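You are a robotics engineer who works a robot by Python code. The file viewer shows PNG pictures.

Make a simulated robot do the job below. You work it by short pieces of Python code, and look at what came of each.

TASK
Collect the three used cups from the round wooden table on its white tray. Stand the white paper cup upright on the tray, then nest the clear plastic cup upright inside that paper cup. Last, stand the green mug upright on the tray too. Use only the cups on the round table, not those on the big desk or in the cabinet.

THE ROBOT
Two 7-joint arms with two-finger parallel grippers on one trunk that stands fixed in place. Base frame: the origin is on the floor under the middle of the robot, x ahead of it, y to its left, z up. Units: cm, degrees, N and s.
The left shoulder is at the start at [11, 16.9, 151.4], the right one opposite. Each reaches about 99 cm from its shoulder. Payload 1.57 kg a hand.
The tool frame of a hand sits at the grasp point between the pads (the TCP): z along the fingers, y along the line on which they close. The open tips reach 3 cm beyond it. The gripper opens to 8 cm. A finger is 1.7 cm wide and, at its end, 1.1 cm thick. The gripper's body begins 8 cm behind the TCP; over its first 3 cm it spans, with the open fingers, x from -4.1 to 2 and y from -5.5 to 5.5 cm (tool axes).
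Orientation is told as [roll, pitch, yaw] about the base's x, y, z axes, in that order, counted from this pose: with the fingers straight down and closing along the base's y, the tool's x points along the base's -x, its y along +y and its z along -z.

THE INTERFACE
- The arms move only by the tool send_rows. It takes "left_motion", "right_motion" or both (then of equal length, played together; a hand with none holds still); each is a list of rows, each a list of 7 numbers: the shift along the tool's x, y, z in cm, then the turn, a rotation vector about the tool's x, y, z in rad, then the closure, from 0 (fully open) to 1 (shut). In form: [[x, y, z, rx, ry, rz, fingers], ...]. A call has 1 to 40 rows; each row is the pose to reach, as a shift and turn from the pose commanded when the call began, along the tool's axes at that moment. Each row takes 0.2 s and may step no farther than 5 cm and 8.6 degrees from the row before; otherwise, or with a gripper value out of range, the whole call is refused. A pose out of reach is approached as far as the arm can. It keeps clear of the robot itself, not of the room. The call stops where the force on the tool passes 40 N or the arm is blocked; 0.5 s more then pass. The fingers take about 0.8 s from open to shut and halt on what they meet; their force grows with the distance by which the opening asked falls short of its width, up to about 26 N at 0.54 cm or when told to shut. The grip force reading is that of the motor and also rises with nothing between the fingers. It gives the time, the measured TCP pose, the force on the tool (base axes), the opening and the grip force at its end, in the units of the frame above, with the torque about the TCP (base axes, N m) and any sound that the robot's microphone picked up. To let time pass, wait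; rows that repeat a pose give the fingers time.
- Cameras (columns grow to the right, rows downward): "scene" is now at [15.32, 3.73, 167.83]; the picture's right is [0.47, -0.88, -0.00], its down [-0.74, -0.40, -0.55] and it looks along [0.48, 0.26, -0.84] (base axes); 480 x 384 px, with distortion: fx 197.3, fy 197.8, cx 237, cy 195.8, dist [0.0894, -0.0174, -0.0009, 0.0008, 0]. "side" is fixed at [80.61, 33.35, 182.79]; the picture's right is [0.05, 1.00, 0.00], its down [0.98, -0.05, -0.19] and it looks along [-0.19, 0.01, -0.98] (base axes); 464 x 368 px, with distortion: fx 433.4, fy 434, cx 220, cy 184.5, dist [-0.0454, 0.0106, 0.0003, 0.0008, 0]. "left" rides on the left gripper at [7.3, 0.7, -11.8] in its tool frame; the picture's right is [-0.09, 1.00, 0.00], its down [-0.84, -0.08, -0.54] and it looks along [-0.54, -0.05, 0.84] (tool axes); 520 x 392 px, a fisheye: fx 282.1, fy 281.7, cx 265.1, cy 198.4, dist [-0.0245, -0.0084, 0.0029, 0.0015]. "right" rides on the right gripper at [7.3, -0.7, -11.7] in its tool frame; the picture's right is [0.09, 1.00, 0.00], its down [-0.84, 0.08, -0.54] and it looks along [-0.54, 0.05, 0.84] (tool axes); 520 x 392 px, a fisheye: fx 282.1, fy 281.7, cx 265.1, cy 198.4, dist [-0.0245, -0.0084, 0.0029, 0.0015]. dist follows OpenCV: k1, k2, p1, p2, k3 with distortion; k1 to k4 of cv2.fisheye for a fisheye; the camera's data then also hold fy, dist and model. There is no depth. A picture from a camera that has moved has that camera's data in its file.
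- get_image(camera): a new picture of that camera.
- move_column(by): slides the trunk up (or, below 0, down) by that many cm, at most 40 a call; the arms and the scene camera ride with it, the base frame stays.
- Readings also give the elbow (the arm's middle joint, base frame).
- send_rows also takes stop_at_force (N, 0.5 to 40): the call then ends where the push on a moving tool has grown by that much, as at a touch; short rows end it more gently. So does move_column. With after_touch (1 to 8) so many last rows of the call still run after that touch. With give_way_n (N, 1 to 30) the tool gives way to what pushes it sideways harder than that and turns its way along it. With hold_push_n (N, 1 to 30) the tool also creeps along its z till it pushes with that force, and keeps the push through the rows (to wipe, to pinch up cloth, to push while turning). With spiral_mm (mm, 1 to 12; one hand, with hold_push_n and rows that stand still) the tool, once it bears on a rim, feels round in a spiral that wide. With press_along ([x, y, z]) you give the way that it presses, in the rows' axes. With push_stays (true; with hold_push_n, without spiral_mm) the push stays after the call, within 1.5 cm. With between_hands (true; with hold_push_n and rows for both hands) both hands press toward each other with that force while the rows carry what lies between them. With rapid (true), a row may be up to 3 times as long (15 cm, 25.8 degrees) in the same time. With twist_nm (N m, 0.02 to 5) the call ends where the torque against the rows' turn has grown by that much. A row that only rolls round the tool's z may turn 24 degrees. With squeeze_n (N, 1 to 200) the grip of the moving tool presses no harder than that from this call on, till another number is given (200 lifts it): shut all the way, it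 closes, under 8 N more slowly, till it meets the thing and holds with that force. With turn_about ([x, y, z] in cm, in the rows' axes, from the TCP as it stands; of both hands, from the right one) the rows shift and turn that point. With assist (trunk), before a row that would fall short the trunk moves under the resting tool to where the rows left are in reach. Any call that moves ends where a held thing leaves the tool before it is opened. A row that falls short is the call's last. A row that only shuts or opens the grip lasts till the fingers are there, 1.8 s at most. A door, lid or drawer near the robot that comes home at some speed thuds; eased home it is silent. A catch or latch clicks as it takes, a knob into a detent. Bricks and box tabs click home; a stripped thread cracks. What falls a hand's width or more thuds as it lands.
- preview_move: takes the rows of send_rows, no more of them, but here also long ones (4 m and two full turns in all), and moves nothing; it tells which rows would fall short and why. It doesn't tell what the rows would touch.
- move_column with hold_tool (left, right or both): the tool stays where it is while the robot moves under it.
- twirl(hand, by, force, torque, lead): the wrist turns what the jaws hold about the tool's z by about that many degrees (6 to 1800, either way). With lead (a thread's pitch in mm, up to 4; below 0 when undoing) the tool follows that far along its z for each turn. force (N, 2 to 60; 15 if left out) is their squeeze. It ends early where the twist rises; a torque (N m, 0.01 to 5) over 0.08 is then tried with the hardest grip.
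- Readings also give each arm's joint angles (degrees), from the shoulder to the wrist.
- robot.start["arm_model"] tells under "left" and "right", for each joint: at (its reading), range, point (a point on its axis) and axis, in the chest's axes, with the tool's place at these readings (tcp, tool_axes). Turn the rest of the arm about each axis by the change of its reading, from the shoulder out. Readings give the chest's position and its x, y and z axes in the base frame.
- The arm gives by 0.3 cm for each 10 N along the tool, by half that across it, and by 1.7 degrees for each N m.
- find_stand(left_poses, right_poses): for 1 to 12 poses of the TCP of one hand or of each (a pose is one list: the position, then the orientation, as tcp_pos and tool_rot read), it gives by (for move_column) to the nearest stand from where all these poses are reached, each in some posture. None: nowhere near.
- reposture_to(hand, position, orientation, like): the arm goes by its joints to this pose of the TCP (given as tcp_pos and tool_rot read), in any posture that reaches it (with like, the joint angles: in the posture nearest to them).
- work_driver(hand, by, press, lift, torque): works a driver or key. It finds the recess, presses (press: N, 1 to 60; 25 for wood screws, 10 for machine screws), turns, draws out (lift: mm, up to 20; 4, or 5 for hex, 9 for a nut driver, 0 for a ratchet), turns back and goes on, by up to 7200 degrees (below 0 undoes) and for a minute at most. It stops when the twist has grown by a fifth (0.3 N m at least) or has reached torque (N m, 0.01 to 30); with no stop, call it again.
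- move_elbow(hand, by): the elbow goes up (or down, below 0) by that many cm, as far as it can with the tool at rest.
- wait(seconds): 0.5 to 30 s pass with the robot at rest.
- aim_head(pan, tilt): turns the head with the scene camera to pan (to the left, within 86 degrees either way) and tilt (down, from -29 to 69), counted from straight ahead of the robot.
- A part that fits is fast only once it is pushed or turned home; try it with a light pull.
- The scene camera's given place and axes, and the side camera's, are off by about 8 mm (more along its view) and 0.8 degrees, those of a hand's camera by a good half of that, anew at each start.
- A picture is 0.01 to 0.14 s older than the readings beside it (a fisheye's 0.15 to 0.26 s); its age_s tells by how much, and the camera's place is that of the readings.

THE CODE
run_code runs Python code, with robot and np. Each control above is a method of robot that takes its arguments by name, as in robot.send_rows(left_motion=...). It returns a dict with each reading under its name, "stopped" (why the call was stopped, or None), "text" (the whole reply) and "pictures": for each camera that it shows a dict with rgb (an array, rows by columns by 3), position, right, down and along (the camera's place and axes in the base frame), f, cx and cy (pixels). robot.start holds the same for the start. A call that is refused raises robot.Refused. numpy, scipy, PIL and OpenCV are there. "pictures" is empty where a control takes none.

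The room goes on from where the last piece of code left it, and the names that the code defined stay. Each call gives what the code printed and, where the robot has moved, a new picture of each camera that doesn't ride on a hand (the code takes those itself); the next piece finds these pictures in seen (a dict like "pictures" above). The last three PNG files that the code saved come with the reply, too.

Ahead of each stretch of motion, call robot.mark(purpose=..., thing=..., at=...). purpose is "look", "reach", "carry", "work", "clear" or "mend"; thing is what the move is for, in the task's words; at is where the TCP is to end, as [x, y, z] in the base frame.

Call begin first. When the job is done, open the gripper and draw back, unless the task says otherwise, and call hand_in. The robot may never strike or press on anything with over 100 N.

Request:
begin()

```text
The code runs in /workdir/runs/start0.
t: 0.0
left_tcp_pos: [65.5, 16.97, 124.63]
left_tool_rot: [-0.2, 0.0, 0.0]
left_wrist_force: [-0.7, 0.5, -0.5]
left_ft_torque: [0.01, 0.02, 0.03]
left_grip_width: 8.0
left_finger_force: 0.0
left_joint angles: [48.5, 36.1, -30.3, 5.3, 18.1, -39.6, 19.8]
left_elbow: [46.81, 23.49, 146.52]
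right_tcp_pos: [71.5, -1.1, 114.61]
right_tool_rot: [-0.1, 0.2, 0.0]
right_wrist_force: [-0.2, 0.5, -0.4]
right_ft_torque: [0.01, -0.01, 0.0]
right_grip_width: 7.98
right_finger_force: 0.1
right_joint angles: [-14.6, 32.8, -0.1, 0.8, 0.0, -33.8, 14.8]
right_elbow: [52.1, -6.26, 141.17]
trunk travel left (down, up): [-82.8, 6.2]
chest position: [0.57, 0.08, 142.93]
chest axes: [[1.0, 0.0004, -0.0036], [-0.0004, 1.0, -0.0007], [0.0036, 0.0007, 1.0]]
head pan, tilt: [28.2, 56.5]
at 0 s; pictures: scene, side
```

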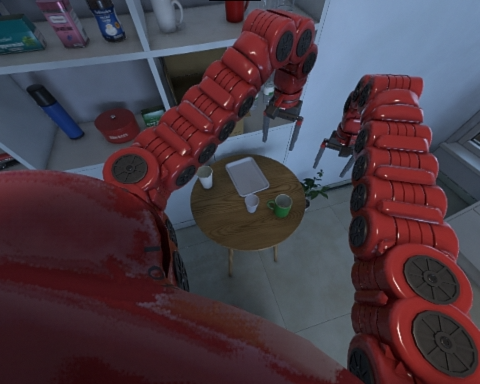

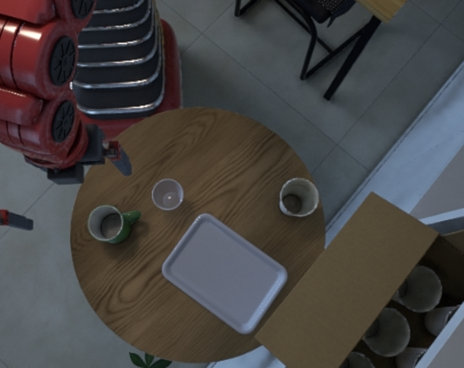

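```python
import numpy as np, cv2
from PIL import Image
print(robot.start.keys())
for k,v in robot.start.items():
    if k not in('pictures','text'): print(k,v)
P=robot.start['pictures']
for c,p in P.items():
    print(c,{k:v for k,v in p.items() if k!='rgb'})
def sv(img,name,box=None,s=3):
    im=Image.fromarray(img)
    if box: im=im.crop(box)
    im=im.resize((int(im.width*s),int(im.height*s)),Image.BICUBIC); im.save(name)
sv(P['scene']['rgb'],'a.png',(170,130,340,280),6)
sv(P['side']['rgb'],'b.png',(50,90,350,368),3.5)
l=robot.get_image(camera='left'); r=robot.get_image(camera='right')
print(l['text'])
sv(np.hstack([l['pictures']['left']['rgb'],r['pictures']['right']['rgb']]),'c.png',None,1.7)
```

```text
dict_keys(['stopped', 'text', 't', 'left_tcp_pos', 'left_tool_rot', 'left_wrist_force', 'left_ft_torque', 'left_grip_width', 'left_finger_force', 'left_joint angles', 'left_elbow', 'right_tcp_pos', 'right_tool_rot', 'right_wrist_force', 'right_ft_torque', 'right_grip_width', 'right_finger_force', 'right_joint angles', 'right_elbow', 'trunk travel left (down, up)', 'chest position', 'chest axes', 'head pan, tilt', 'pictures', 'arm_model'])
stopped None
t 0.0
left_tcp_pos [65.5, 16.97, 124.63]
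left_tool_rot [-0.2, 0.0, 0.0]
left_wrist_force [-0.7, 0.5, -0.5]
left_ft_torque [0.01, 0.02, 0.03]
left_grip_width 8.0
left_finger_force 0.0
left_joint angles [48.5, 36.1, -30.3, 5.3, 18.1, -39.6, 19.8]
left_elbow [46.81, 23.49, 146.52]
right_tcp_pos [71.5, -1.1, 114.61]
right_tool_rot [-0.1, 0.2, 0.0]
right_wrist_force [-0.2, 0.5, -0.4]
right_ft_torque [0.01, -0.01, 0.0]
right_grip_width 7.98
right_finger_force 0.1
right_joint angles [-14.6, 32.8, -0.1, 0.8, 0.0, -33.8, 14.8]
right_elbow [52.1, -6.26, 141.17]
trunk travel left (down, up) [-82.8, 6.2]
chest position [0.57, 0.08, 142.93]
chest axes [[1.0, 0.0004, -0.0036], [-0.0004, 1.0, -0.0007], [0.0036, 0.0007, 1.0]]
head pan, tilt [28.2, 56.5]
arm_model {'left': {'at': [48.51, 36.07, -30.26, 5.29, 18.1, -39.65, 19.77], 'range': [[-141.0, 141.0], [-24.0, 37.0], [-36.0, 36.0], [-17.0, 37.0], [-164.0, 164.0], [-39.0, 39.0], [-172.0, 172.0]], 'point': [[10.46, 16.83, 8.61], [16.39, 23.49, -6.29], [25.3, 29.2, -2.9], [46.45, 23.31, 3.67], [51.17, 21.6, 6.48], [64.46, 16.83, 3.7], [64.5, 16.83, -2.3]], 'axis': [[-0.0036, -0.0007, 1.0], [2.2471, -1.9876, 0.0067], [-0.4209, -0.4695, 1.898], [-0.7136, -3.7809, -1.0935], [-0.8204, 0.2963, -0.4891], [-1.015, -2.8231, -0.0077], [-0.0064, -0.0004, 1.0]], 'slides': [False, False, False, False, False, False, False], 'tcp': [64.6, 16.84, -17.8], 'tool_axes': [[-1.0, 0.0, -0.0064], [0.0, 1.0, 0.0004], [0.0064, 0.0004, -1.0]]}, 'right': {'at': [-14.61, 32.79, -0.11, 0.79, -0.01, -33.8, 14.81], 'range': [[-141.0, 141.0], [-24.0, 37.0], [-36.0, 36.0], [-17.0, 37.0], [-164.0, 164.0], [-39.0, 39.0], [-172.0, 172.0]], 'point': [[10.46, -17.04, 8.58], [18.6, -14.92, -7.11], [29.62, -12.04, -5.39], [51.56, -6.22, -1.49], [57.01, -4.78, -0.32], [70.45, -1.23, -6.14], [70.49, -1.23, -12.14]],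 'axis': [[0.0036, 0.0007, -1.0], [0.757, -2.9029, 0.0007], [0.2887, 0.0748, -1.9776], [1.0237, -3.8668, 0.0032], [0.9465, 0.2508, 0.2033], [0.7677, -2.9001, 0.0031], [0.0056, 0.0004, -1.0]], 'slides': [False, False, False, False, False, False, False], 'tcp': [70.57, -1.22, -27.64], 'tool_axes': [[-1.0, -0.0003, -0.0056], [-0.0003, 1.0, 0.0004], [0.0056, 0.0004, -1.0]]}}
scene {'position': array([ 15.32,   3.73, 167.83]), 'right': array([ 0.4733, -0.8809, -0.0011]), 'down': array([-0.7367, -0.3951, -0.5488]), 'along': array([ 0.483 ,  0.2605, -0.836 ]), 'f': 197.3, 'cx': 237.0, 'cy': 195.8, 'fy': 197.8, 'dist': array([ 0.0894, -0.0174, -0.0009,  0.0008,  0.    ]), 'model': 'radial', 'age_s': 0.032}
right {'position': array([ 64.16,  -1.86, 126.48]), 'right': array([-9.250e-02,  9.957e-01, -7.000e-04]), 'down': array([0.8383, 0.0782, 0.5396]), 'along': array([ 0.5373,  0.0493, -0.8419]), 'f': 282.1, 'cx': 265.1, 'cy': 198.4, 'fy': 281.7, 'dist': array([-0.0245, -0.0084,  0.0029,  0.0015]), 'model': 'fisheye', 'age_s': 0.244}
left {'position': array([ 58.19,  17.72, 136.3 ]), 'right': array([ 0.0929,  0.9957, -0.0023]), 'down': array([ 0.8383, -0.077 ,  0.5399]), 'along': array([ 0.5374, -0.0521, -0.8417]), 'f': 282.1, 'cx': 265.1, 'cy': 198.4, 'fy': 281.7, 'dist': array([-0.0245, -0.0084,  0.0029,  0.0015]), 'model': 'fisheye', 'age_s': 0.226}
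side {'position': array([ 80.61,  33.35, 182.79]), 'right': array([0.0513, 0.9987, 0.    ]), 'down': array([ 0.9797, -0.0503, -0.1939]), 'along': array([-0.1936,  0.0099, -0.981 ]), 'f': 433.4, 'cx': 220.0, 'cy': 184.5, 'fy': 434.0, 'dist': array([-0.0454,  0.0106,  0.0003,  0.0008,  0.    ]), 'model': 'radial', 'age_s': 0.036}
taken
at 0 s; pictures: a.png, b.png, c.png
```

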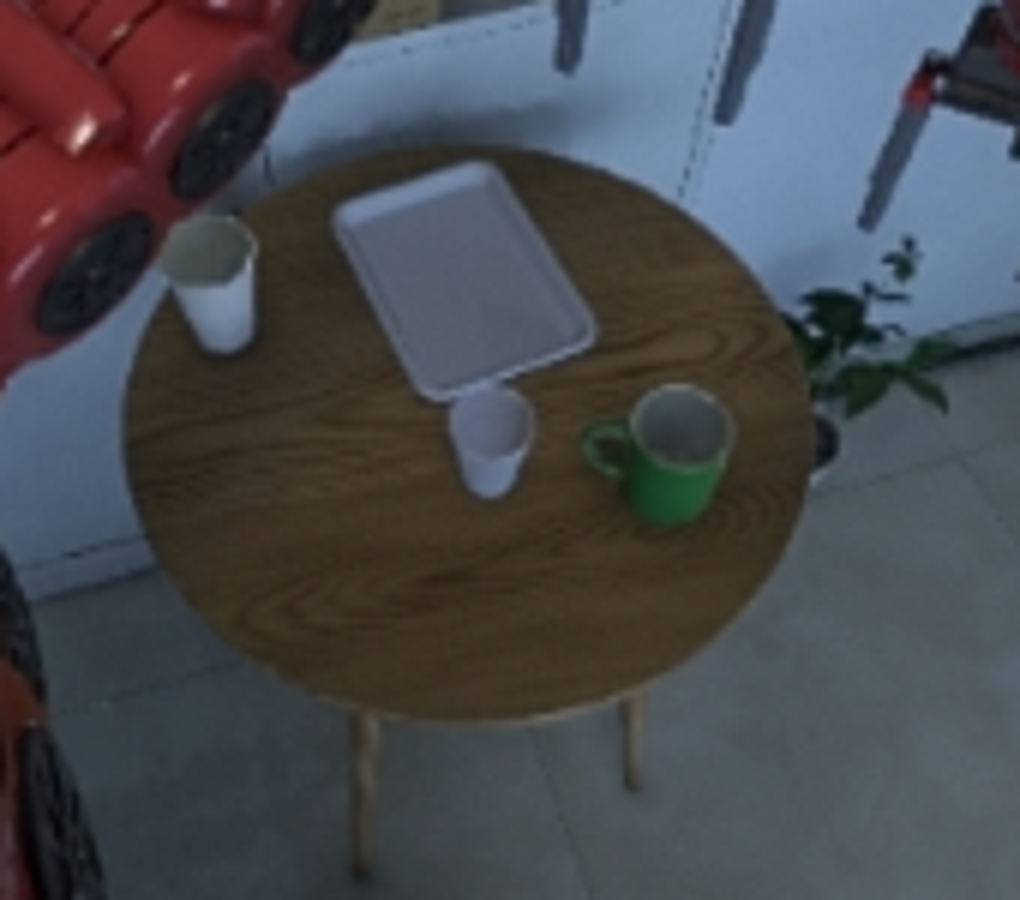

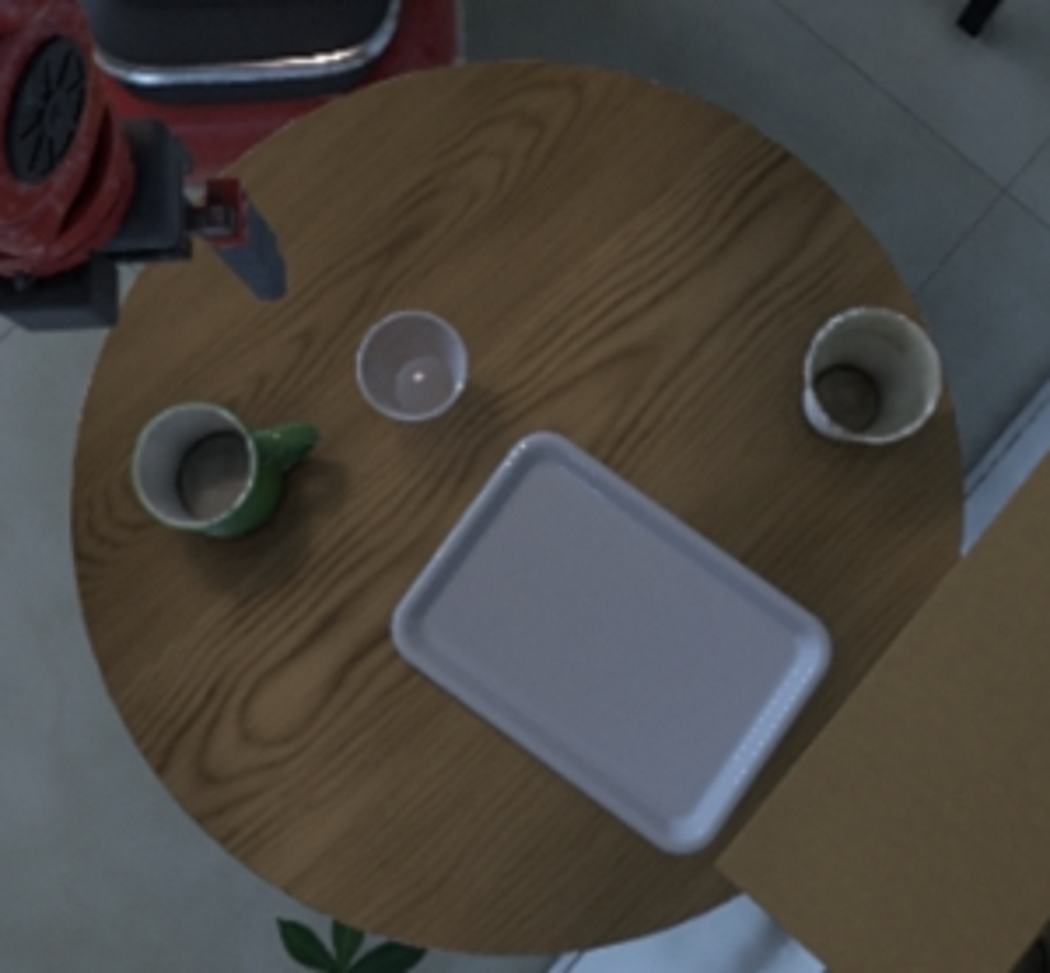

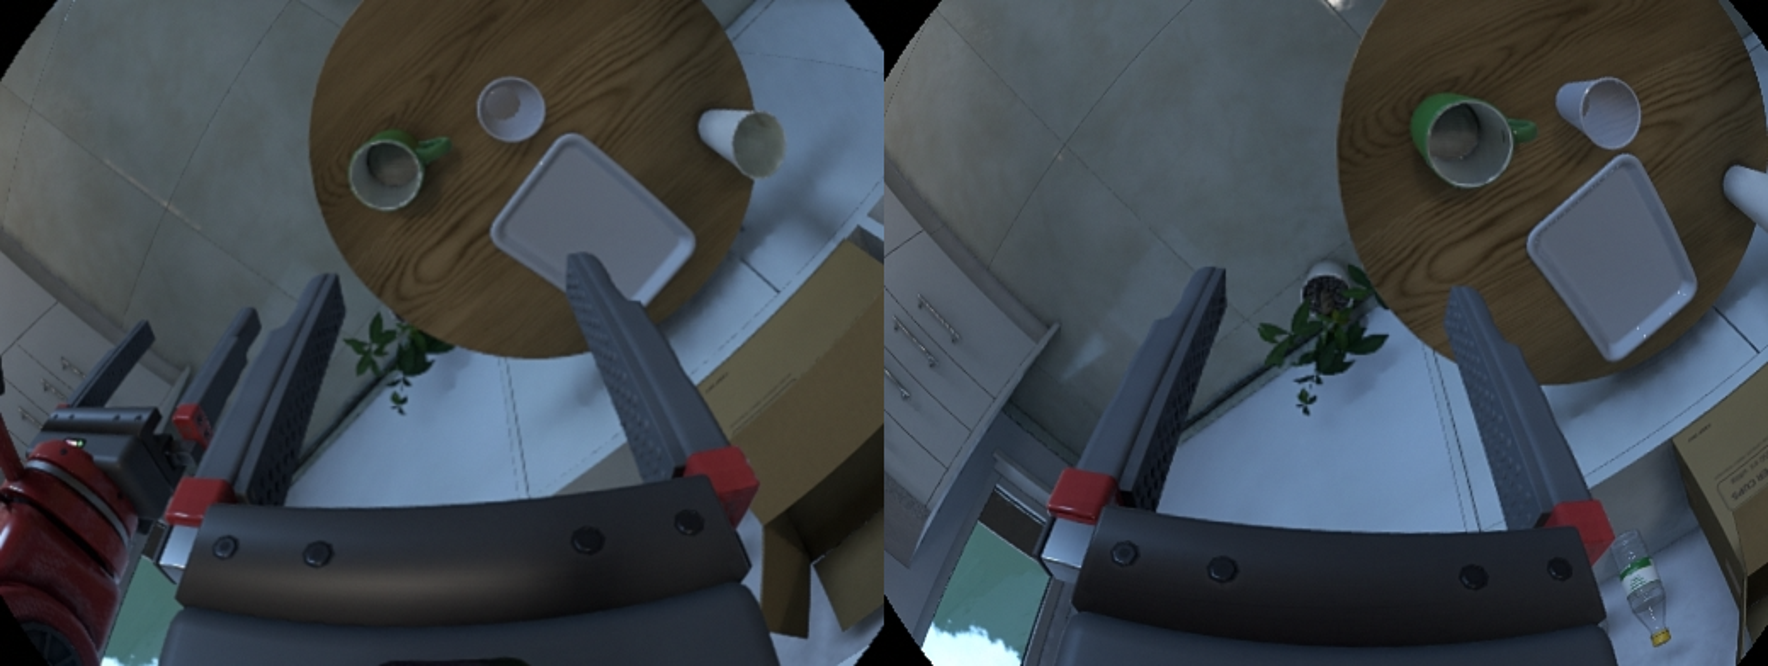

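```python
from scipy.optimize import least_squares
from scipy.spatial.transform import Rotation as Rot
def K(p): return np.array([[p['f'],0,p['cx']],[0,p['fy'],p['cy']],[0,0,1.]])
def Rm(p): return np.array([p['right'],p['down'],p['along']])
def proj(p,X):
    X=np.atleast_2d(np.array(X,float)); Xc=(X-p['position'])@Rm(p).T
    if p['model']=='fisheye':
        r=np.hypot(Xc[:,0],Xc[:,1]); th=np.arctan2(r,Xc[:,2]); d=p['dist']
        td=th*(1+d[0]*th**2+d[1]*th**4+d[2]*th**6+d[3]*th**8)
        s=td/np.maximum(r,1e-9)
        return np.c_[p['f']*Xc[:,0]*s+p['cx'],p['fy']*Xc[:,1]*s+p['cy']]
    return cv2.projectPoints(Xc,np.zeros(3),np.zeros(3),K(p),np.array(p['dist'],float))[0].reshape(-1,2)
def ray(p,uv):
    uv=np.array(uv,float).reshape(-1,1,2)
    if p['model']=='fisheye': n=cv2.fisheye.undistortPoints(uv,K(p),np.array(p['dist'],float))
    else: n=cv2.undistortPointsIter(uv,K(p),np.array(p['dist'],float),None,None,(3,100,1e-9))
    n=n.reshape(-1,2); d=np.c_[n,np.ones(len(n))]@Rm(p)
    return d/np.linalg.norm(d,axis=1,keepdims=True)
def onz(p,uv,z):
    d=ray(p,uv); t=(z-p['position'][2])/d[:,2]
    return p['position']+d*t[:,None]
def tri(obs):
    A=np.zeros((3,3));b=np.zeros(3)
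    for p,uv in obs:
        d=ray(p,uv)[0]; M=np.eye(3)-np.outer(d,d); A+=M; b+=M@p['position']
    X=np.linalg.solve(A,b)
    return X.round(1),[ (proj(p,X)[0]-np.array(uv)).round(1) for p,uv in obs]
S0=P['scene'];D0=P['side'];L0=l['pictures']['left'];R0=r['pictures']['right']
fs=lambda x,y:(170+(x+.5)/6-.5,130+(y+.5)/6-.5)
fd=lambda x,y:(50+(x+.5)/3.5-.5,90+(y+.5)/3.5-.5)
fl=lambda x,y:((x+.5)/1.7-.5,(y+.5)/1.7-.5)
fr=lambda x,y:((x+.5)/1.7-.5-520,(y+.5)/1.7-.5)
print('mug',tri([(S0,fs(682,427)),(D0,fd(195,468)),(L0,fl(386,176)),(R0,fr(1469,145))]))
print('plastic',tri([(S0,fs(492,423)),(D0,fd(412,366)),(L0,fl(511,109)),(R0,fr(1611,113))]))
print('paper',tri([(S0,fs(209,251)),(D0,fd(873,375)),(L0,fl(758,144))]))
print('tray c1',tri([(S0,fs(430,400)),(D0,fd(541,432)),(L0,fl(570,133)),(R0,fr(1627,155))]))
print('tray c2',tri([(S0,fs(596,338)),(D0,fd(392,632)),(L0,fl(491,237)),(R0,fr(1527,245))]))
print('tray c3',tri([(S0,fs(487,162)),(D0,fd(685,853)),(R0,fr(1616,361))]))
print('tray c4',tri([(S0,fs(333,213)),(D0,fd(831,652)),(L0,fl(695,243)),(R0,fr(1697,290))]))
sv(S0['rgb'],'a.png',(100,0,340,200),5)
sv(L0['rgb'],'b.png',(170,0,520,250),4)
sv(R0['rgb'],'c.png',(250,0,520,250),4)
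```

```text
mug (array([69.1,  9. , 88.1]), [array([-2.2, -0.7]), array([ 1.4, -0.9]), array([-4.9,  2.5]), array([-3.3, -0.5])])
plastic (array([63.2, 22.5, 87.1]), [array([-1.7, -0.9]), array([ 0.2, -0.6]), array([-4.1,  1.2]), array([-1.6, -0.7])])
paper (array([65.9, 51. , 89.3]), [array([-1.5, -0.5]), array([-2.1,  0.5]), array([-1.5,  0.6])])
tray c1 (array([67. , 30.1, 80.1]), [array([-1.8, -1.1]), array([-0.7, -0.2]), array([-3.4,  0.7]), array([-1.4, -1. ])])
tray c2 (array([79.7, 19.8, 80.5]), [array([-2. , -0.9]), array([ 0.1, -1. ]), array([-3.4,  1.2]), array([-2.7, -0.3])])
tray c3 (array([94.3, 38. , 80.8]), [array([-1.7, -0.6]), array([-1.7, -2.8]), array([-3.8,  2.6])])
tray c4 (array([82. , 48.7, 80. ]), [array([-1.4, -0.9]), array([-1.1, -3.1]), array([-1.2,  0.8]), array([-2.7,  1.4])])
at 0 s; pictures: a.png, b.png, c.png
```

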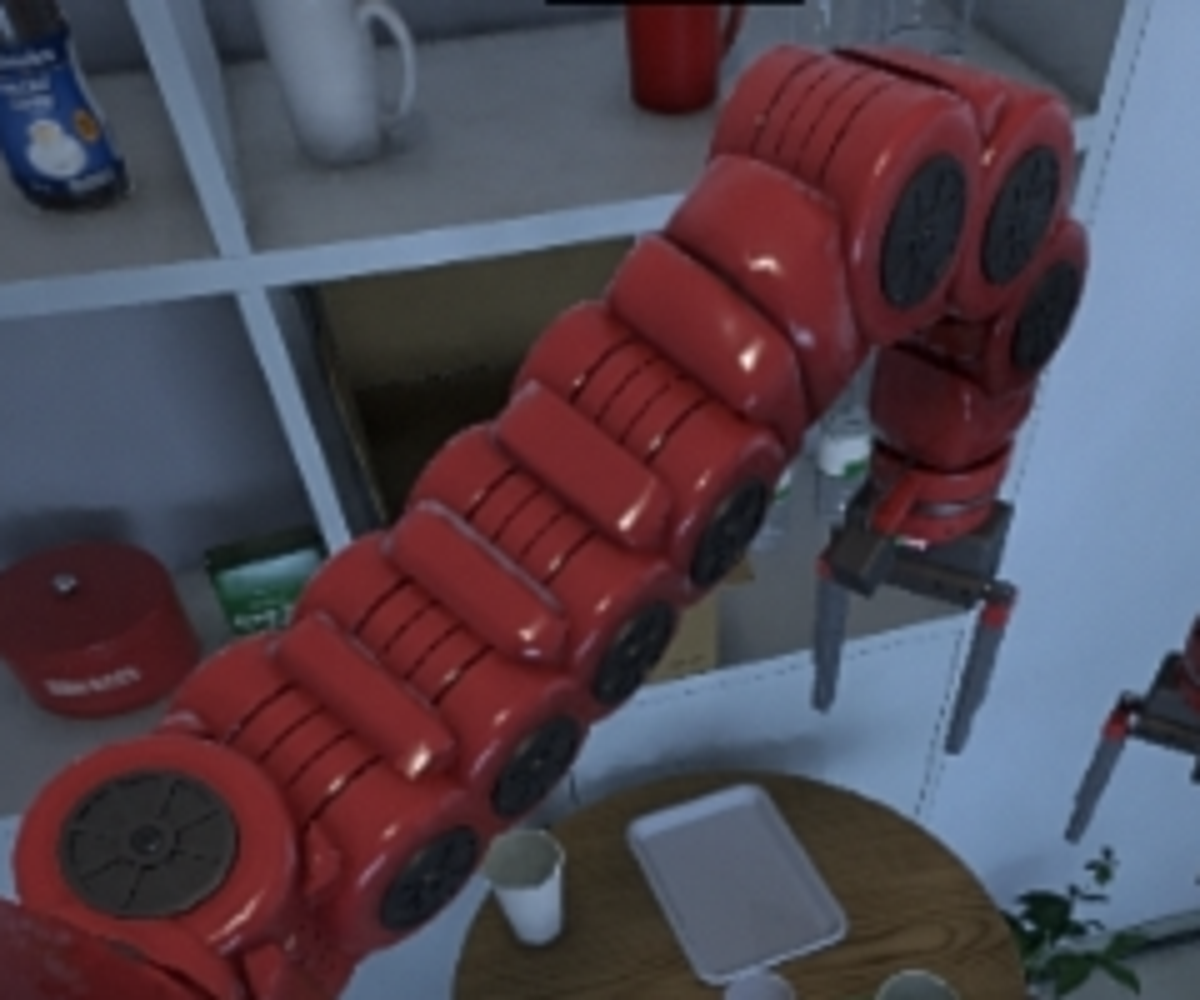

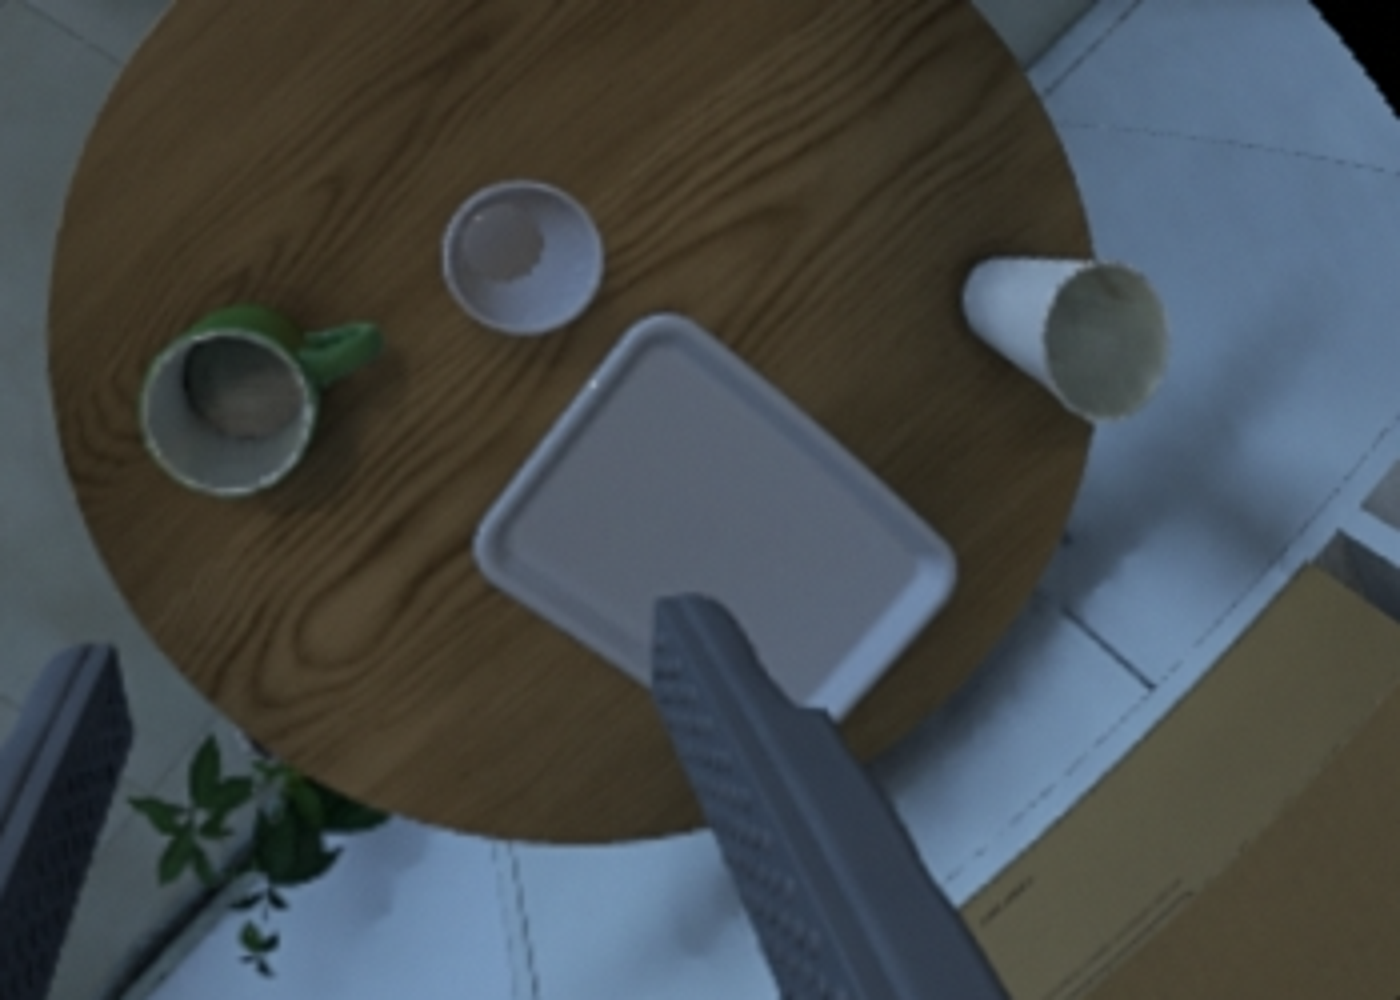

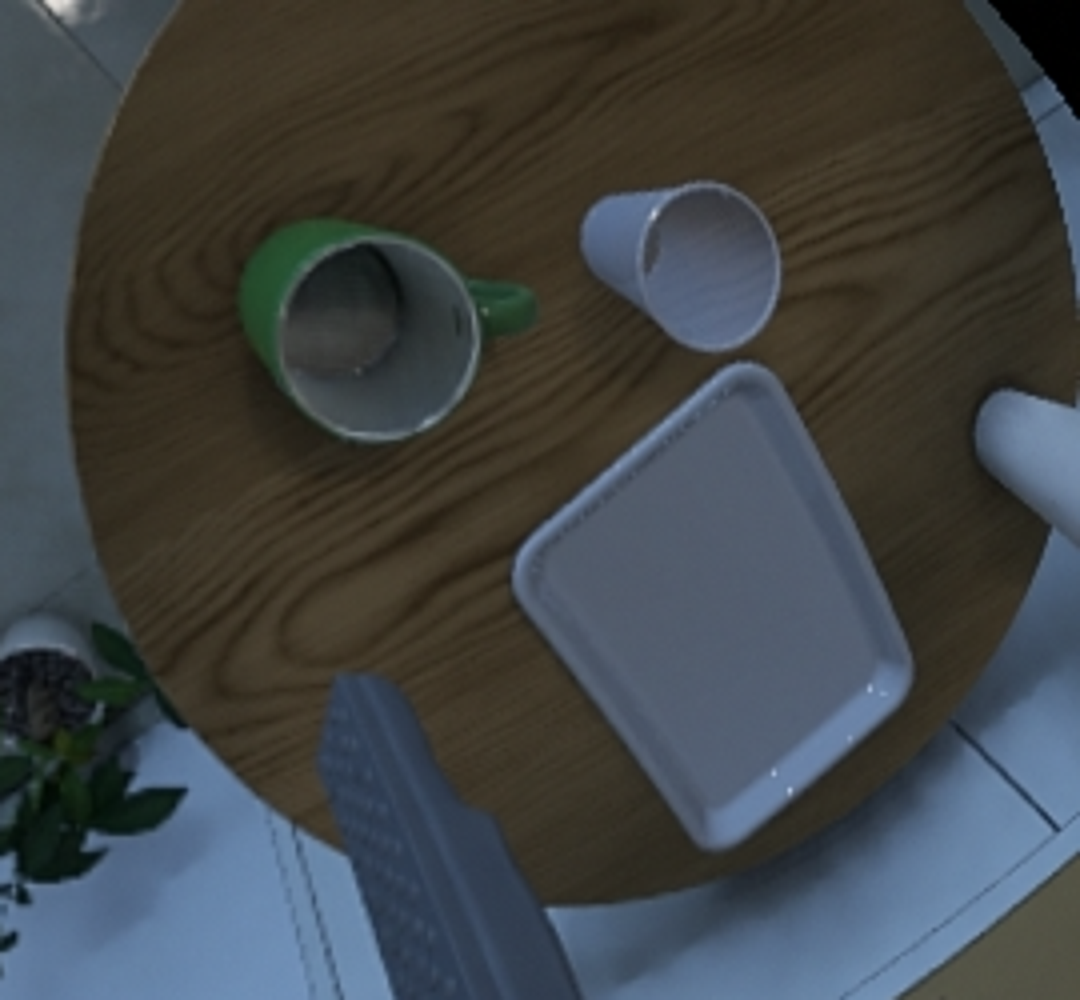

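```python
def br(img,g=0.6): return (255*(img/255.)**g).astype(np.uint8)
sv(br(L0['rgb']),'a.png',(340,90,520,392),4)
sv(br(R0['rgb']),'b.png',(340,90,520,392),4)
sv(br(D0['rgb']),'c.png',(200,100,464,368),4)
for z in (110,120,125,130,135,140):
    X=onz(D0,[(372,192),(254,335),(440,233)],z)
    print(z,X.round(1).tolist(),proj(L0,X).round().tolist(),proj(R0,X).round().tolist(),proj(S0,X).round().tolist())
```

```text
110 [[68.9, 60.0, 110.0], [91.2, 38.3, 110.0], [76.5, 70.8, 110.0]] [[545.0, 143.0], [414.0, 273.0], [560.0, 183.0]] [[607.0, 198.0], [500.0, 304.0], [601.0, 232.0]] [[182.0, 128.0], [249.0, 115.0], [173.0, 111.0]]
120 [[70.5, 56.4, 120.0], [89.7, 37.6, 120.0], [77.1, 65.7, 120.0]] [[575.0, 187.0], [436.0, 319.0], [581.0, 220.0]] [[635.0, 239.0], [528.0, 348.0], [622.0, 266.0]] [[186.0, 107.0], [250.0, 96.0], [177.0, 92.0]]
125 [[71.3, 54.5, 125.0], [89.0, 37.3, 125.0], [77.3, 63.1, 125.0]] [[591.0, 216.0], [448.0, 347.0], [593.0, 243.0]] [[650.0, 265.0], [542.0, 373.0], [634.0, 287.0]] [[189.0, 95.0], [251.0, 84.0], [180.0, 81.0]]
130 [[72.1, 52.7, 130.0], [88.3, 36.9, 130.0], [77.6, 60.5, 130.0]] [[608.0, 251.0], [461.0, 379.0], [605.0, 272.0]] [[665.0, 294.0], [557.0, 400.0], [646.0, 311.0]] [[191.0, 81.0], [251.0, 71.0], [182.0, 68.0]]
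135 [[72.9, 50.9, 135.0], [87.5, 36.6, 135.0], [77.9, 58.0, 135.0]] [[624.0, 293.0], [472.0, 414.0], [617.0, 305.0]] [[682.0, 328.0], [572.0, 429.0], [660.0, 339.0]] [[194.0, 65.0], [252.0, 56.0], [185.0, 53.0]]
140 [[73.7, 49.0, 140.0], [86.8, 36.2, 140.0], [78.2, 55.4, 140.0]] [[640.0, 343.0], [483.0, 452.0], [629.0, 345.0]] [[700.0, 367.0], [588.0, 462.0], [674.0, 371.0]] [[197.0, 47.0], [253.0, 39.0], [189.0, 36.0]]
at 0 s; pictures: a.png, b.png, c.png
```

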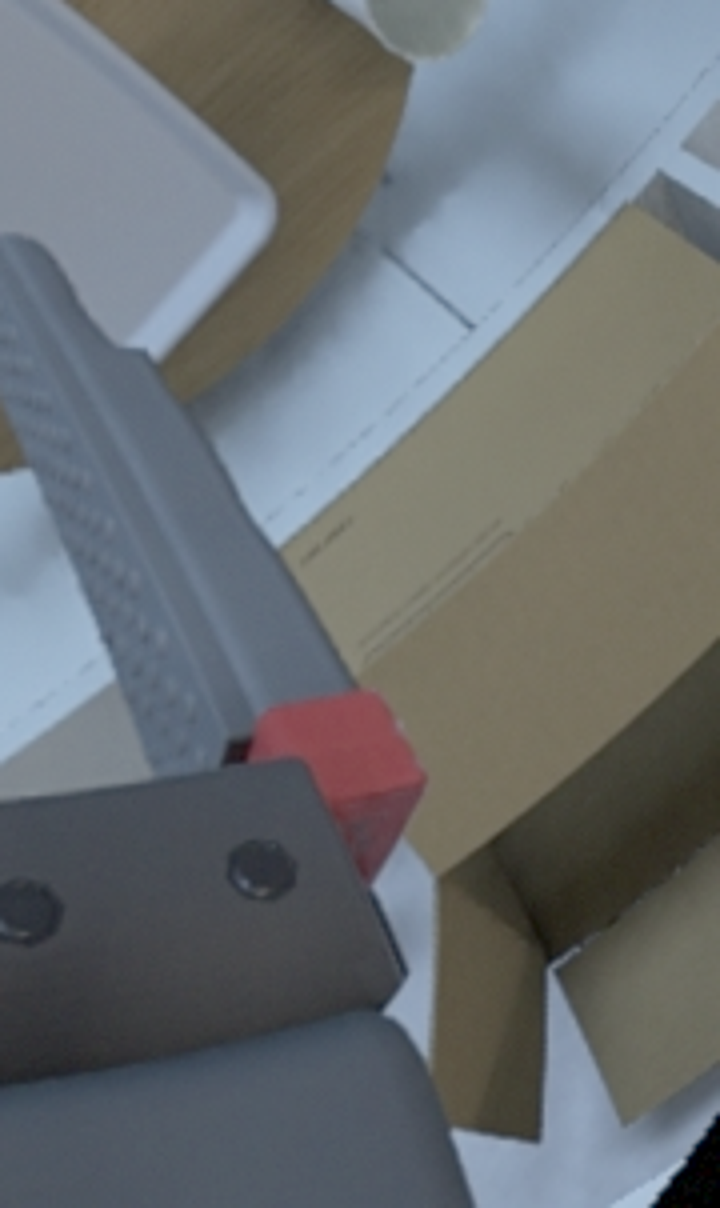

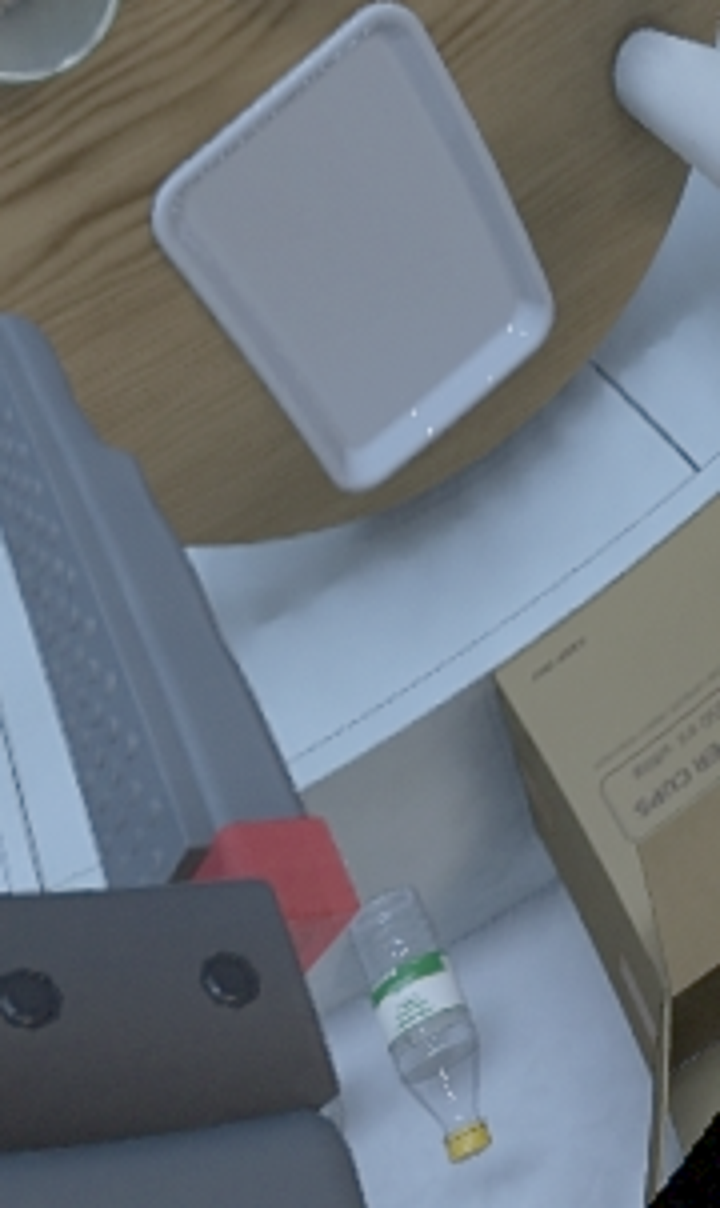

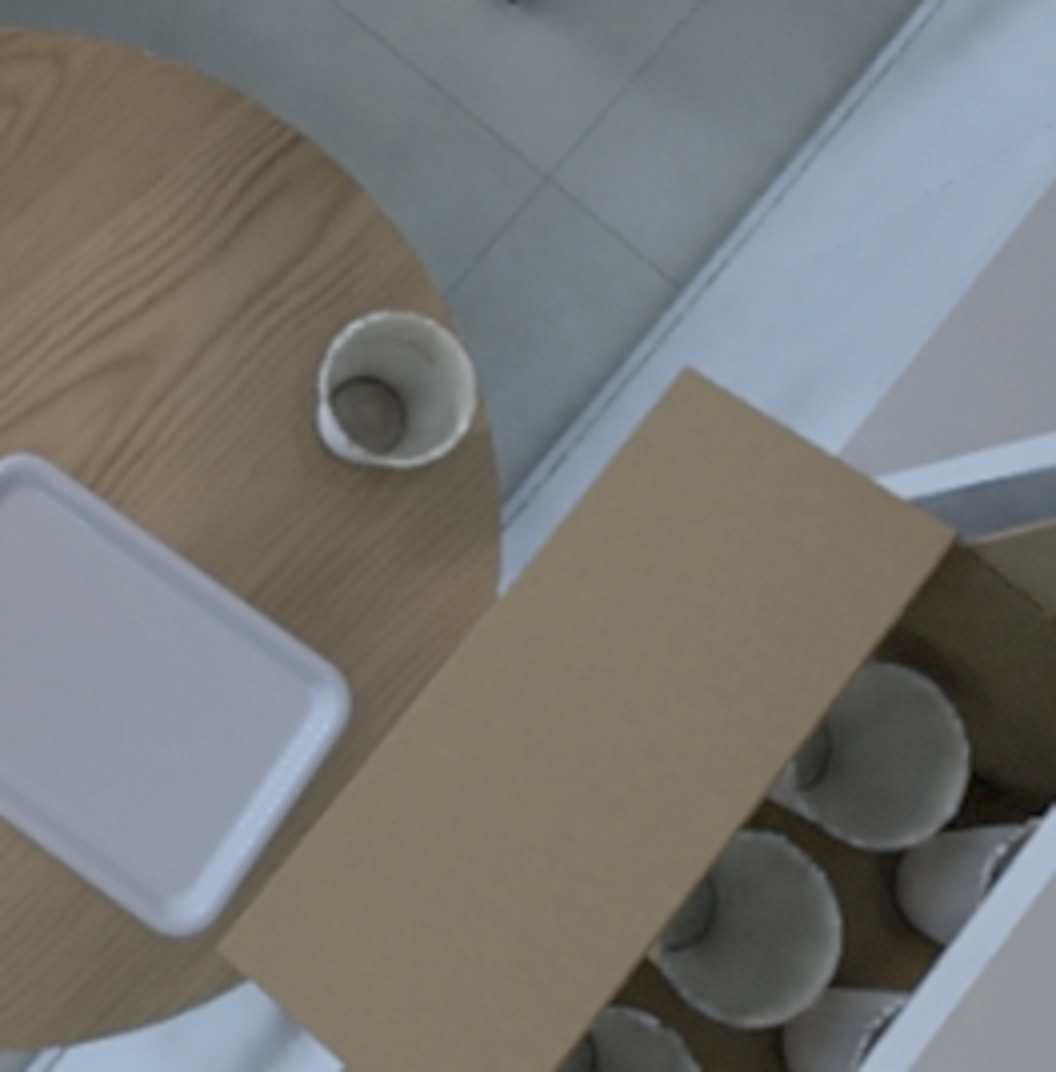

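```python
from scipy import ndimage as ndi
def gray(p): return cv2.cvtColor(p['rgb'],cv2.COLOR_RGB2GRAY).astype(np.float32)
def ortho(p,z,x0=40,x1=105,y0=-5,y1=62,res=0.15,img=None):
    xs=np.arange(x0,x1,res);ys=np.arange(y0,y1,res)
    X,Y=np.meshgrid(xs,ys,indexing='ij')
    uv=proj(p,np.c_[X.ravel(),Y.ravel(),np.full(X.size,z)]).astype(np.float32).reshape(X.shape+(2,))
    return cv2.remap(p['rgb'] if img is None else img,uv[...,0],uv[...,1],cv2.INTER_CUBIC)
O=[br(ortho(p,78.5)) for p in (D0,L0,R0,S0)]
sv(np.vstack([np.hstack(O[:2]),np.hstack(O[2:])]),'a.png',None,1.5)
def tile(items,name,s=10,w=64):
    ims=[]
    for p,X in items:
        u,v=proj(p,X)[0]; u0=int(u-w/2);v0=int(v-w/2)
        im=Image.fromarray(br(p['rgb'],.7)).crop((u0,v0,u0+w,v0+w)).resize((w*s,w*s),Image.BICUBIC); ims.append(np.array(im)); print(name,u0,v0)
    Image.fromarray(np.hstack(ims)).save(name)
tile([(D0,(65.9,51,85)),(L0,(65.9,51,85)),(S0,(65.9,51,85))],'b.png',9)
tile([(D0,(63.2,22.5,84)),(L0,(63.2,22.5,84)),(R0,(63.2,22.5,84))],'c.png',9)
```

```text
b.png 261 168
b.png 401 48
b.png 172 144
c.png 137 163
c.png 262 31
c.png 384 31
at 0 s; pictures: a.png, b.png, c.png
```

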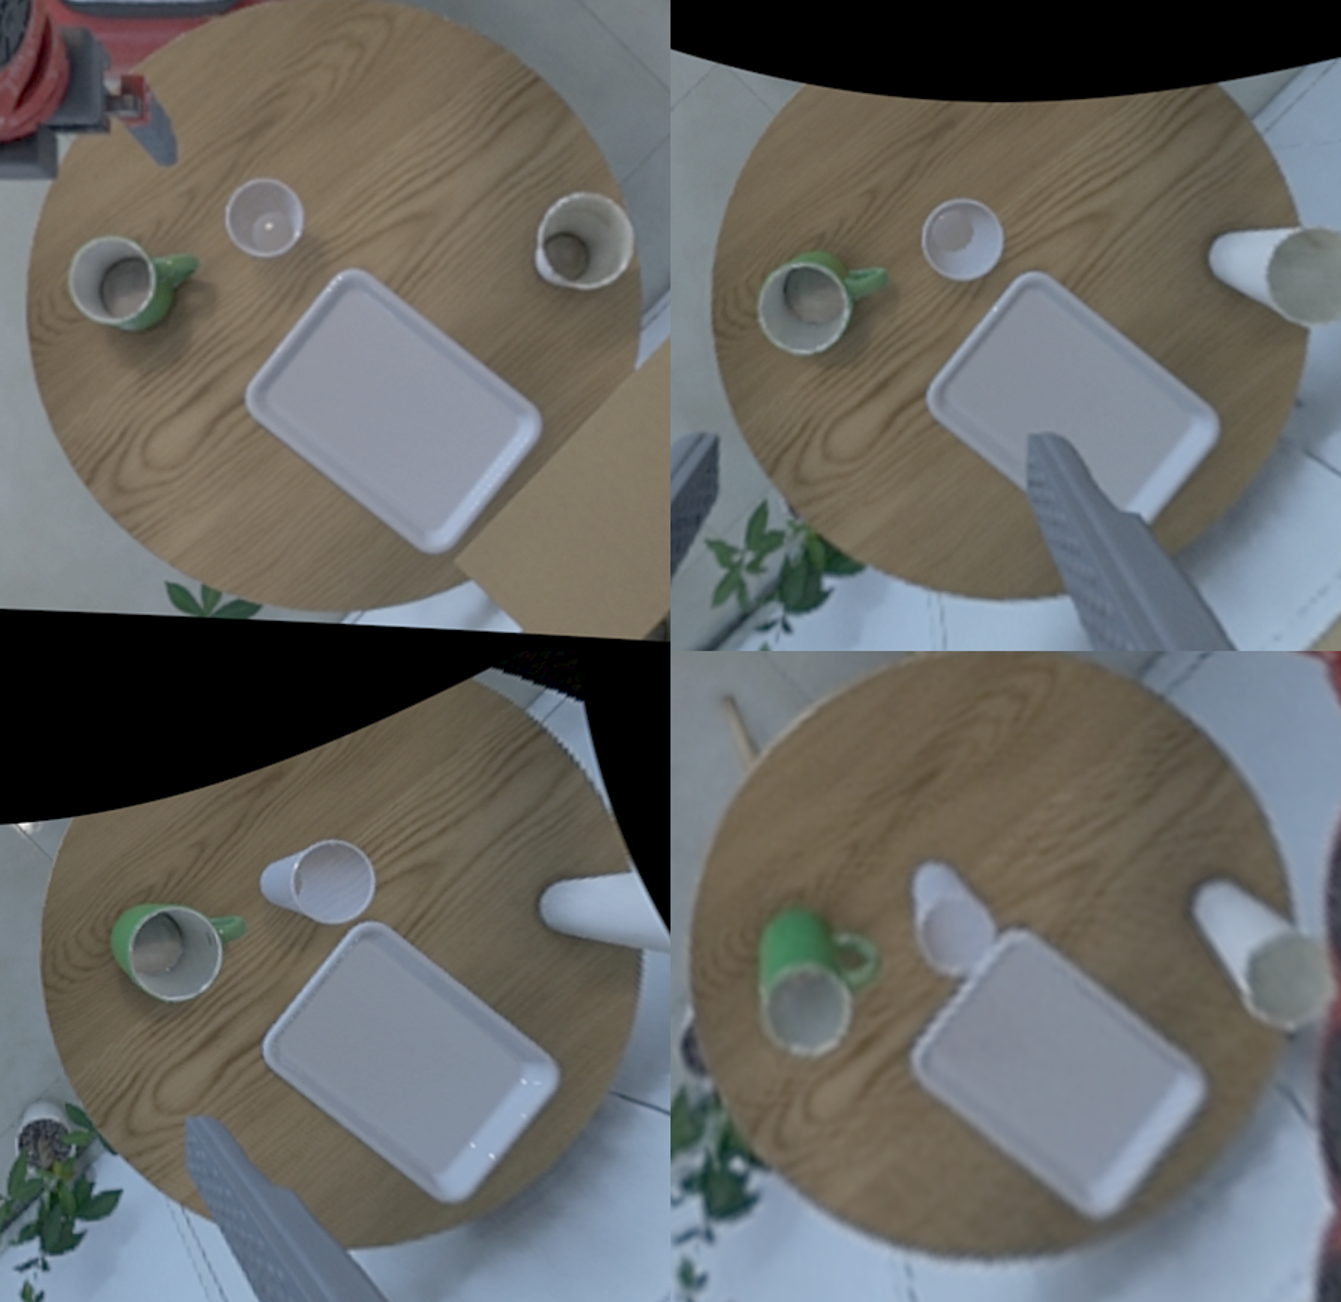

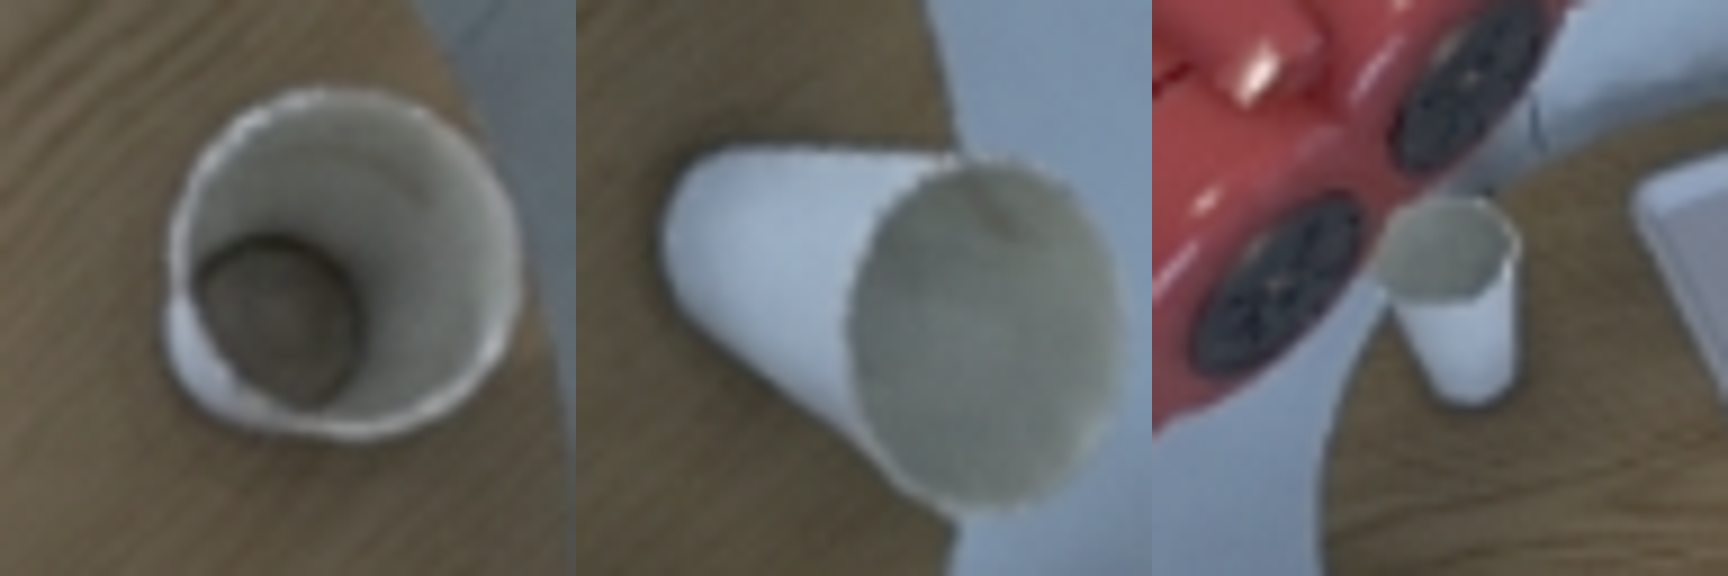

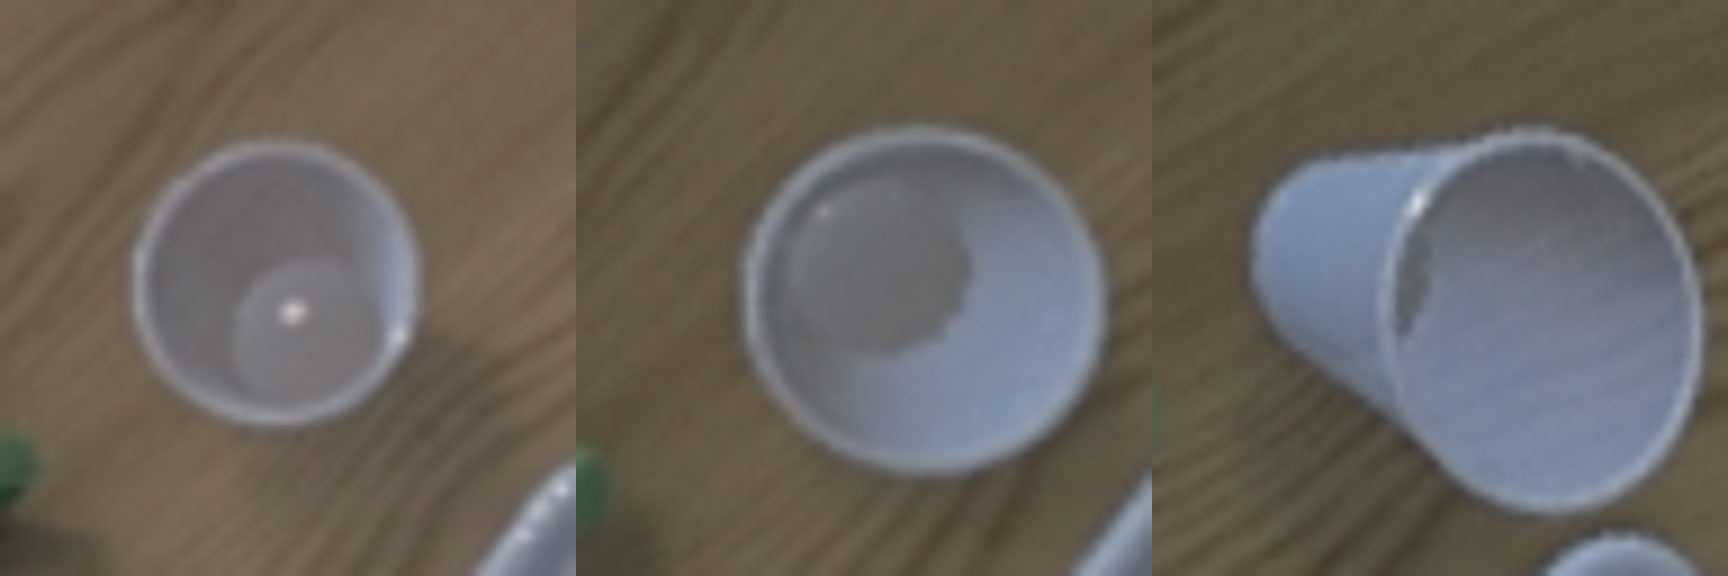

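```python
def hp(im):
    g=cv2.cvtColor(im,cv2.COLOR_RGB2GRAY).astype(np.float32)
    return cv2.GaussianBlur(g,(0,0),1.0)-cv2.GaussianBlur(g,(0,0),6)
def woodmask(im):
    im=im.astype(float); m=(im[...,0]>im[...,2]*1.25)&(im[...,0]>im[...,1]*1.03)&(im[...,0]<im[...,1]*1.5)&(im[...,0]>15)
    return ndi.binary_erosion(m,iterations=2)
def match(pa,pb,z,W=20,Sr=14,step=14,res=.15,thr=.7):
    A=ortho(pa,z,res=res);B=ortho(pb,z,res=res);ha,hb=hp(A),hp(B);ma,mb=woodmask(A),woodmask(B);out=[]
    for i in range(W+Sr,A.shape[0]-W-Sr,step):
        for j in range(W+Sr,A.shape[1]-W-Sr,step):
            if not(ma[i-W:i+W,j-W:j+W].mean()>.995 and mb[i-W:i+W,j-W:j+W].mean()>.97): continue
            c=cv2.matchTemplate(hb[i-W-Sr:i+W+Sr,j-W-Sr:j+W+Sr],ha[i-W:i+W,j-W:j+W],cv2.TM_CCOEFF_NORMED)
            a,b=np.unravel_index(c.argmax(),c.shape)
            if c.max()<thr or min(a,b)<1 or max(a,b)>=2*Sr: continue
            g=np.array([c[a+1,b]-c[a-1,b],c[a,b+1]-c[a,b-1]])/2
            H=np.array([[c[a+1,b]+c[a-1,b]-2*c[a,b],(c[a+1,b+1]+c[a-1,b-1]-c[a+1,b-1]-c[a-1,b+1])/4],[0,c[a,b+1]+c[a,b-1]-2*c[a,b]]]);H[1,0]=H[0,1]
            w,V=np.linalg.eigh(-H)
            if w.min()<=0: continue
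            d=np.clip(-np.linalg.solve(H,g),-1.5,1.5)
            Xa=np.array([40+i*res,-5+j*res,z]);Xb=Xa+np.r_[(np.array([a,b])-Sr+d)*res,0]
            out.append((proj(pa,Xa)[0],proj(pb,Xb)[0],(V*np.sqrt(w/w.max())).T))
    return out
M={('D0','L0'):match(D0,L0,78.5),('D0','R0'):match(D0,R0,78.5),('L0','R0'):match(L0,R0,78.5),('D0','S0'):match(D0,S0,78.5,thr=.6)}
print({k:len(v) for k,v in M.items()})
def edgepts(p,c,rad,z,ang,span,feat,sign=1,n=41):
    out=[]
    for a in ang:
        rr=rad+np.linspace(-span,span,n)
        uv=proj(p,np.c_[c[0]+rr*np.cos(a),c[1]+rr*np.sin(a),np.full(n,z)])
        if uv.min()<2 or uv[:,0].max()>p['rgb'].shape[1]-3 or uv[:,1].max()>p['rgb'].shape[0]-3: continue
        v=ndi.map_coordinates(feat,[uv[:,1],uv[:,0]],order=3)
        g=sign*np.gradient(ndi.gaussian_filter1d(v,1.0)); k=g.argmax()
        if 1<k<n-2: out.append((uv[k],g[k]))
    return out
def bm(p):
    im=p['rgb'].astype(np.float32); return im[...,2]-im[...,0]
E={}
for nm,p in dict(D0=D0,L0=L0,R0=R0,S0=S0).items():
    e=edgepts(p,(70,28.3),30,78.5,np.radians(np.arange(0,360,3)),2.5,bm(p),n=61)
    uv=np.array([a for a,b in e]);X=onz(p,uv,78.5)
    f=lambda q:np.hypot(X[:,0]-q[0],X[:,1]-q[1])-q[2]
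    s=least_squares(f,[70,28,30],loss='cauchy',f_scale=.15);ok=abs(f(s.x))<.35
    print(nm,s.x.round(2),ok.sum(),len(ok));E[nm]=uv[ok]
```

```text
{('D0', 'L0'): 113, ('D0', 'R0'): 89, ('L0', 'R0'): 80, ('D0', 'S0'): 119}
D0 [70.36 28.32 30.77] 82 111
L0 [70.07 28.96 30.01] 76 88
R0 [69.77 29.01 30.14] 66 74
S0 [70.26 27.2  30.63] 109 120
at 0 s; pictures: none, as the robot has not moved
```

```python
R00=np.diag([-1.,1,-1])
def toolR(rpy): return Rot.from_euler('xyz',rpy,degrees=True).as_matrix()@R00
st=robot.start
TL=(np.array(st['left_tcp_pos']),toolR(st['left_tool_rot']));TR=(np.array(st['right_tcp_pos']),toolR(st['right_tool_rot']))
print('cam in tool',(L0['position']-TL[0])@TL[1],(Rm(L0)@TL[1]).round(3))
def fingerlines(T,w=8):
    L=[]
    for s in (-1,1):
        a=np.array([[-.85,s*w/2,3],[.85,s*w/2,3],[.85,s*(w/2+1.1),3],[-.85,s*(w/2+1.1),3],[-.85,s*w/2,3],[-.85,s*w/2,-6],[.85,s*w/2,-6],[.85,s*w/2,3]])
        L.append(T[0]+a@T[1].T)
    return L
def view(p,box,s,lines=(),g=.7):
    im=np.array(Image.fromarray(br(p['rgb'],g)).crop(box).resize((int((box[2]-box[0])*s),int((box[3]-box[1])*s)),Image.BICUBIC))
    for l_ in lines:
        uv=(proj(p,l_)-np.array(box[:2])+.5)*s-.5
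        cv2.polylines(im,[np.round(uv*16).astype(np.int32)],False,(255,255,0),1,cv2.LINE_AA,4)
    return im
FL=fingerlines(TL)+fingerlines(TR)
Image.fromarray(view(L0,(60,130,400,260),5,FL)).save('a.png')
Image.fromarray(np.hstack([view(D0,(0,130,150,240),6,FL),view(S0,(250,100,360,210),6,FL)])).save('b.png')
Image.fromarray(view(R0,(140,130,400,260),5,FL)).save('c.png')
```

```text
cam in tool [  7.31         0.70925953 -11.67254689] [[-0.093  0.996 -0.001]
 [-0.838 -0.079 -0.54 ]
 [-0.537 -0.049  0.842]]
at 0 s; pictures: a.png, b.png, c.png
```

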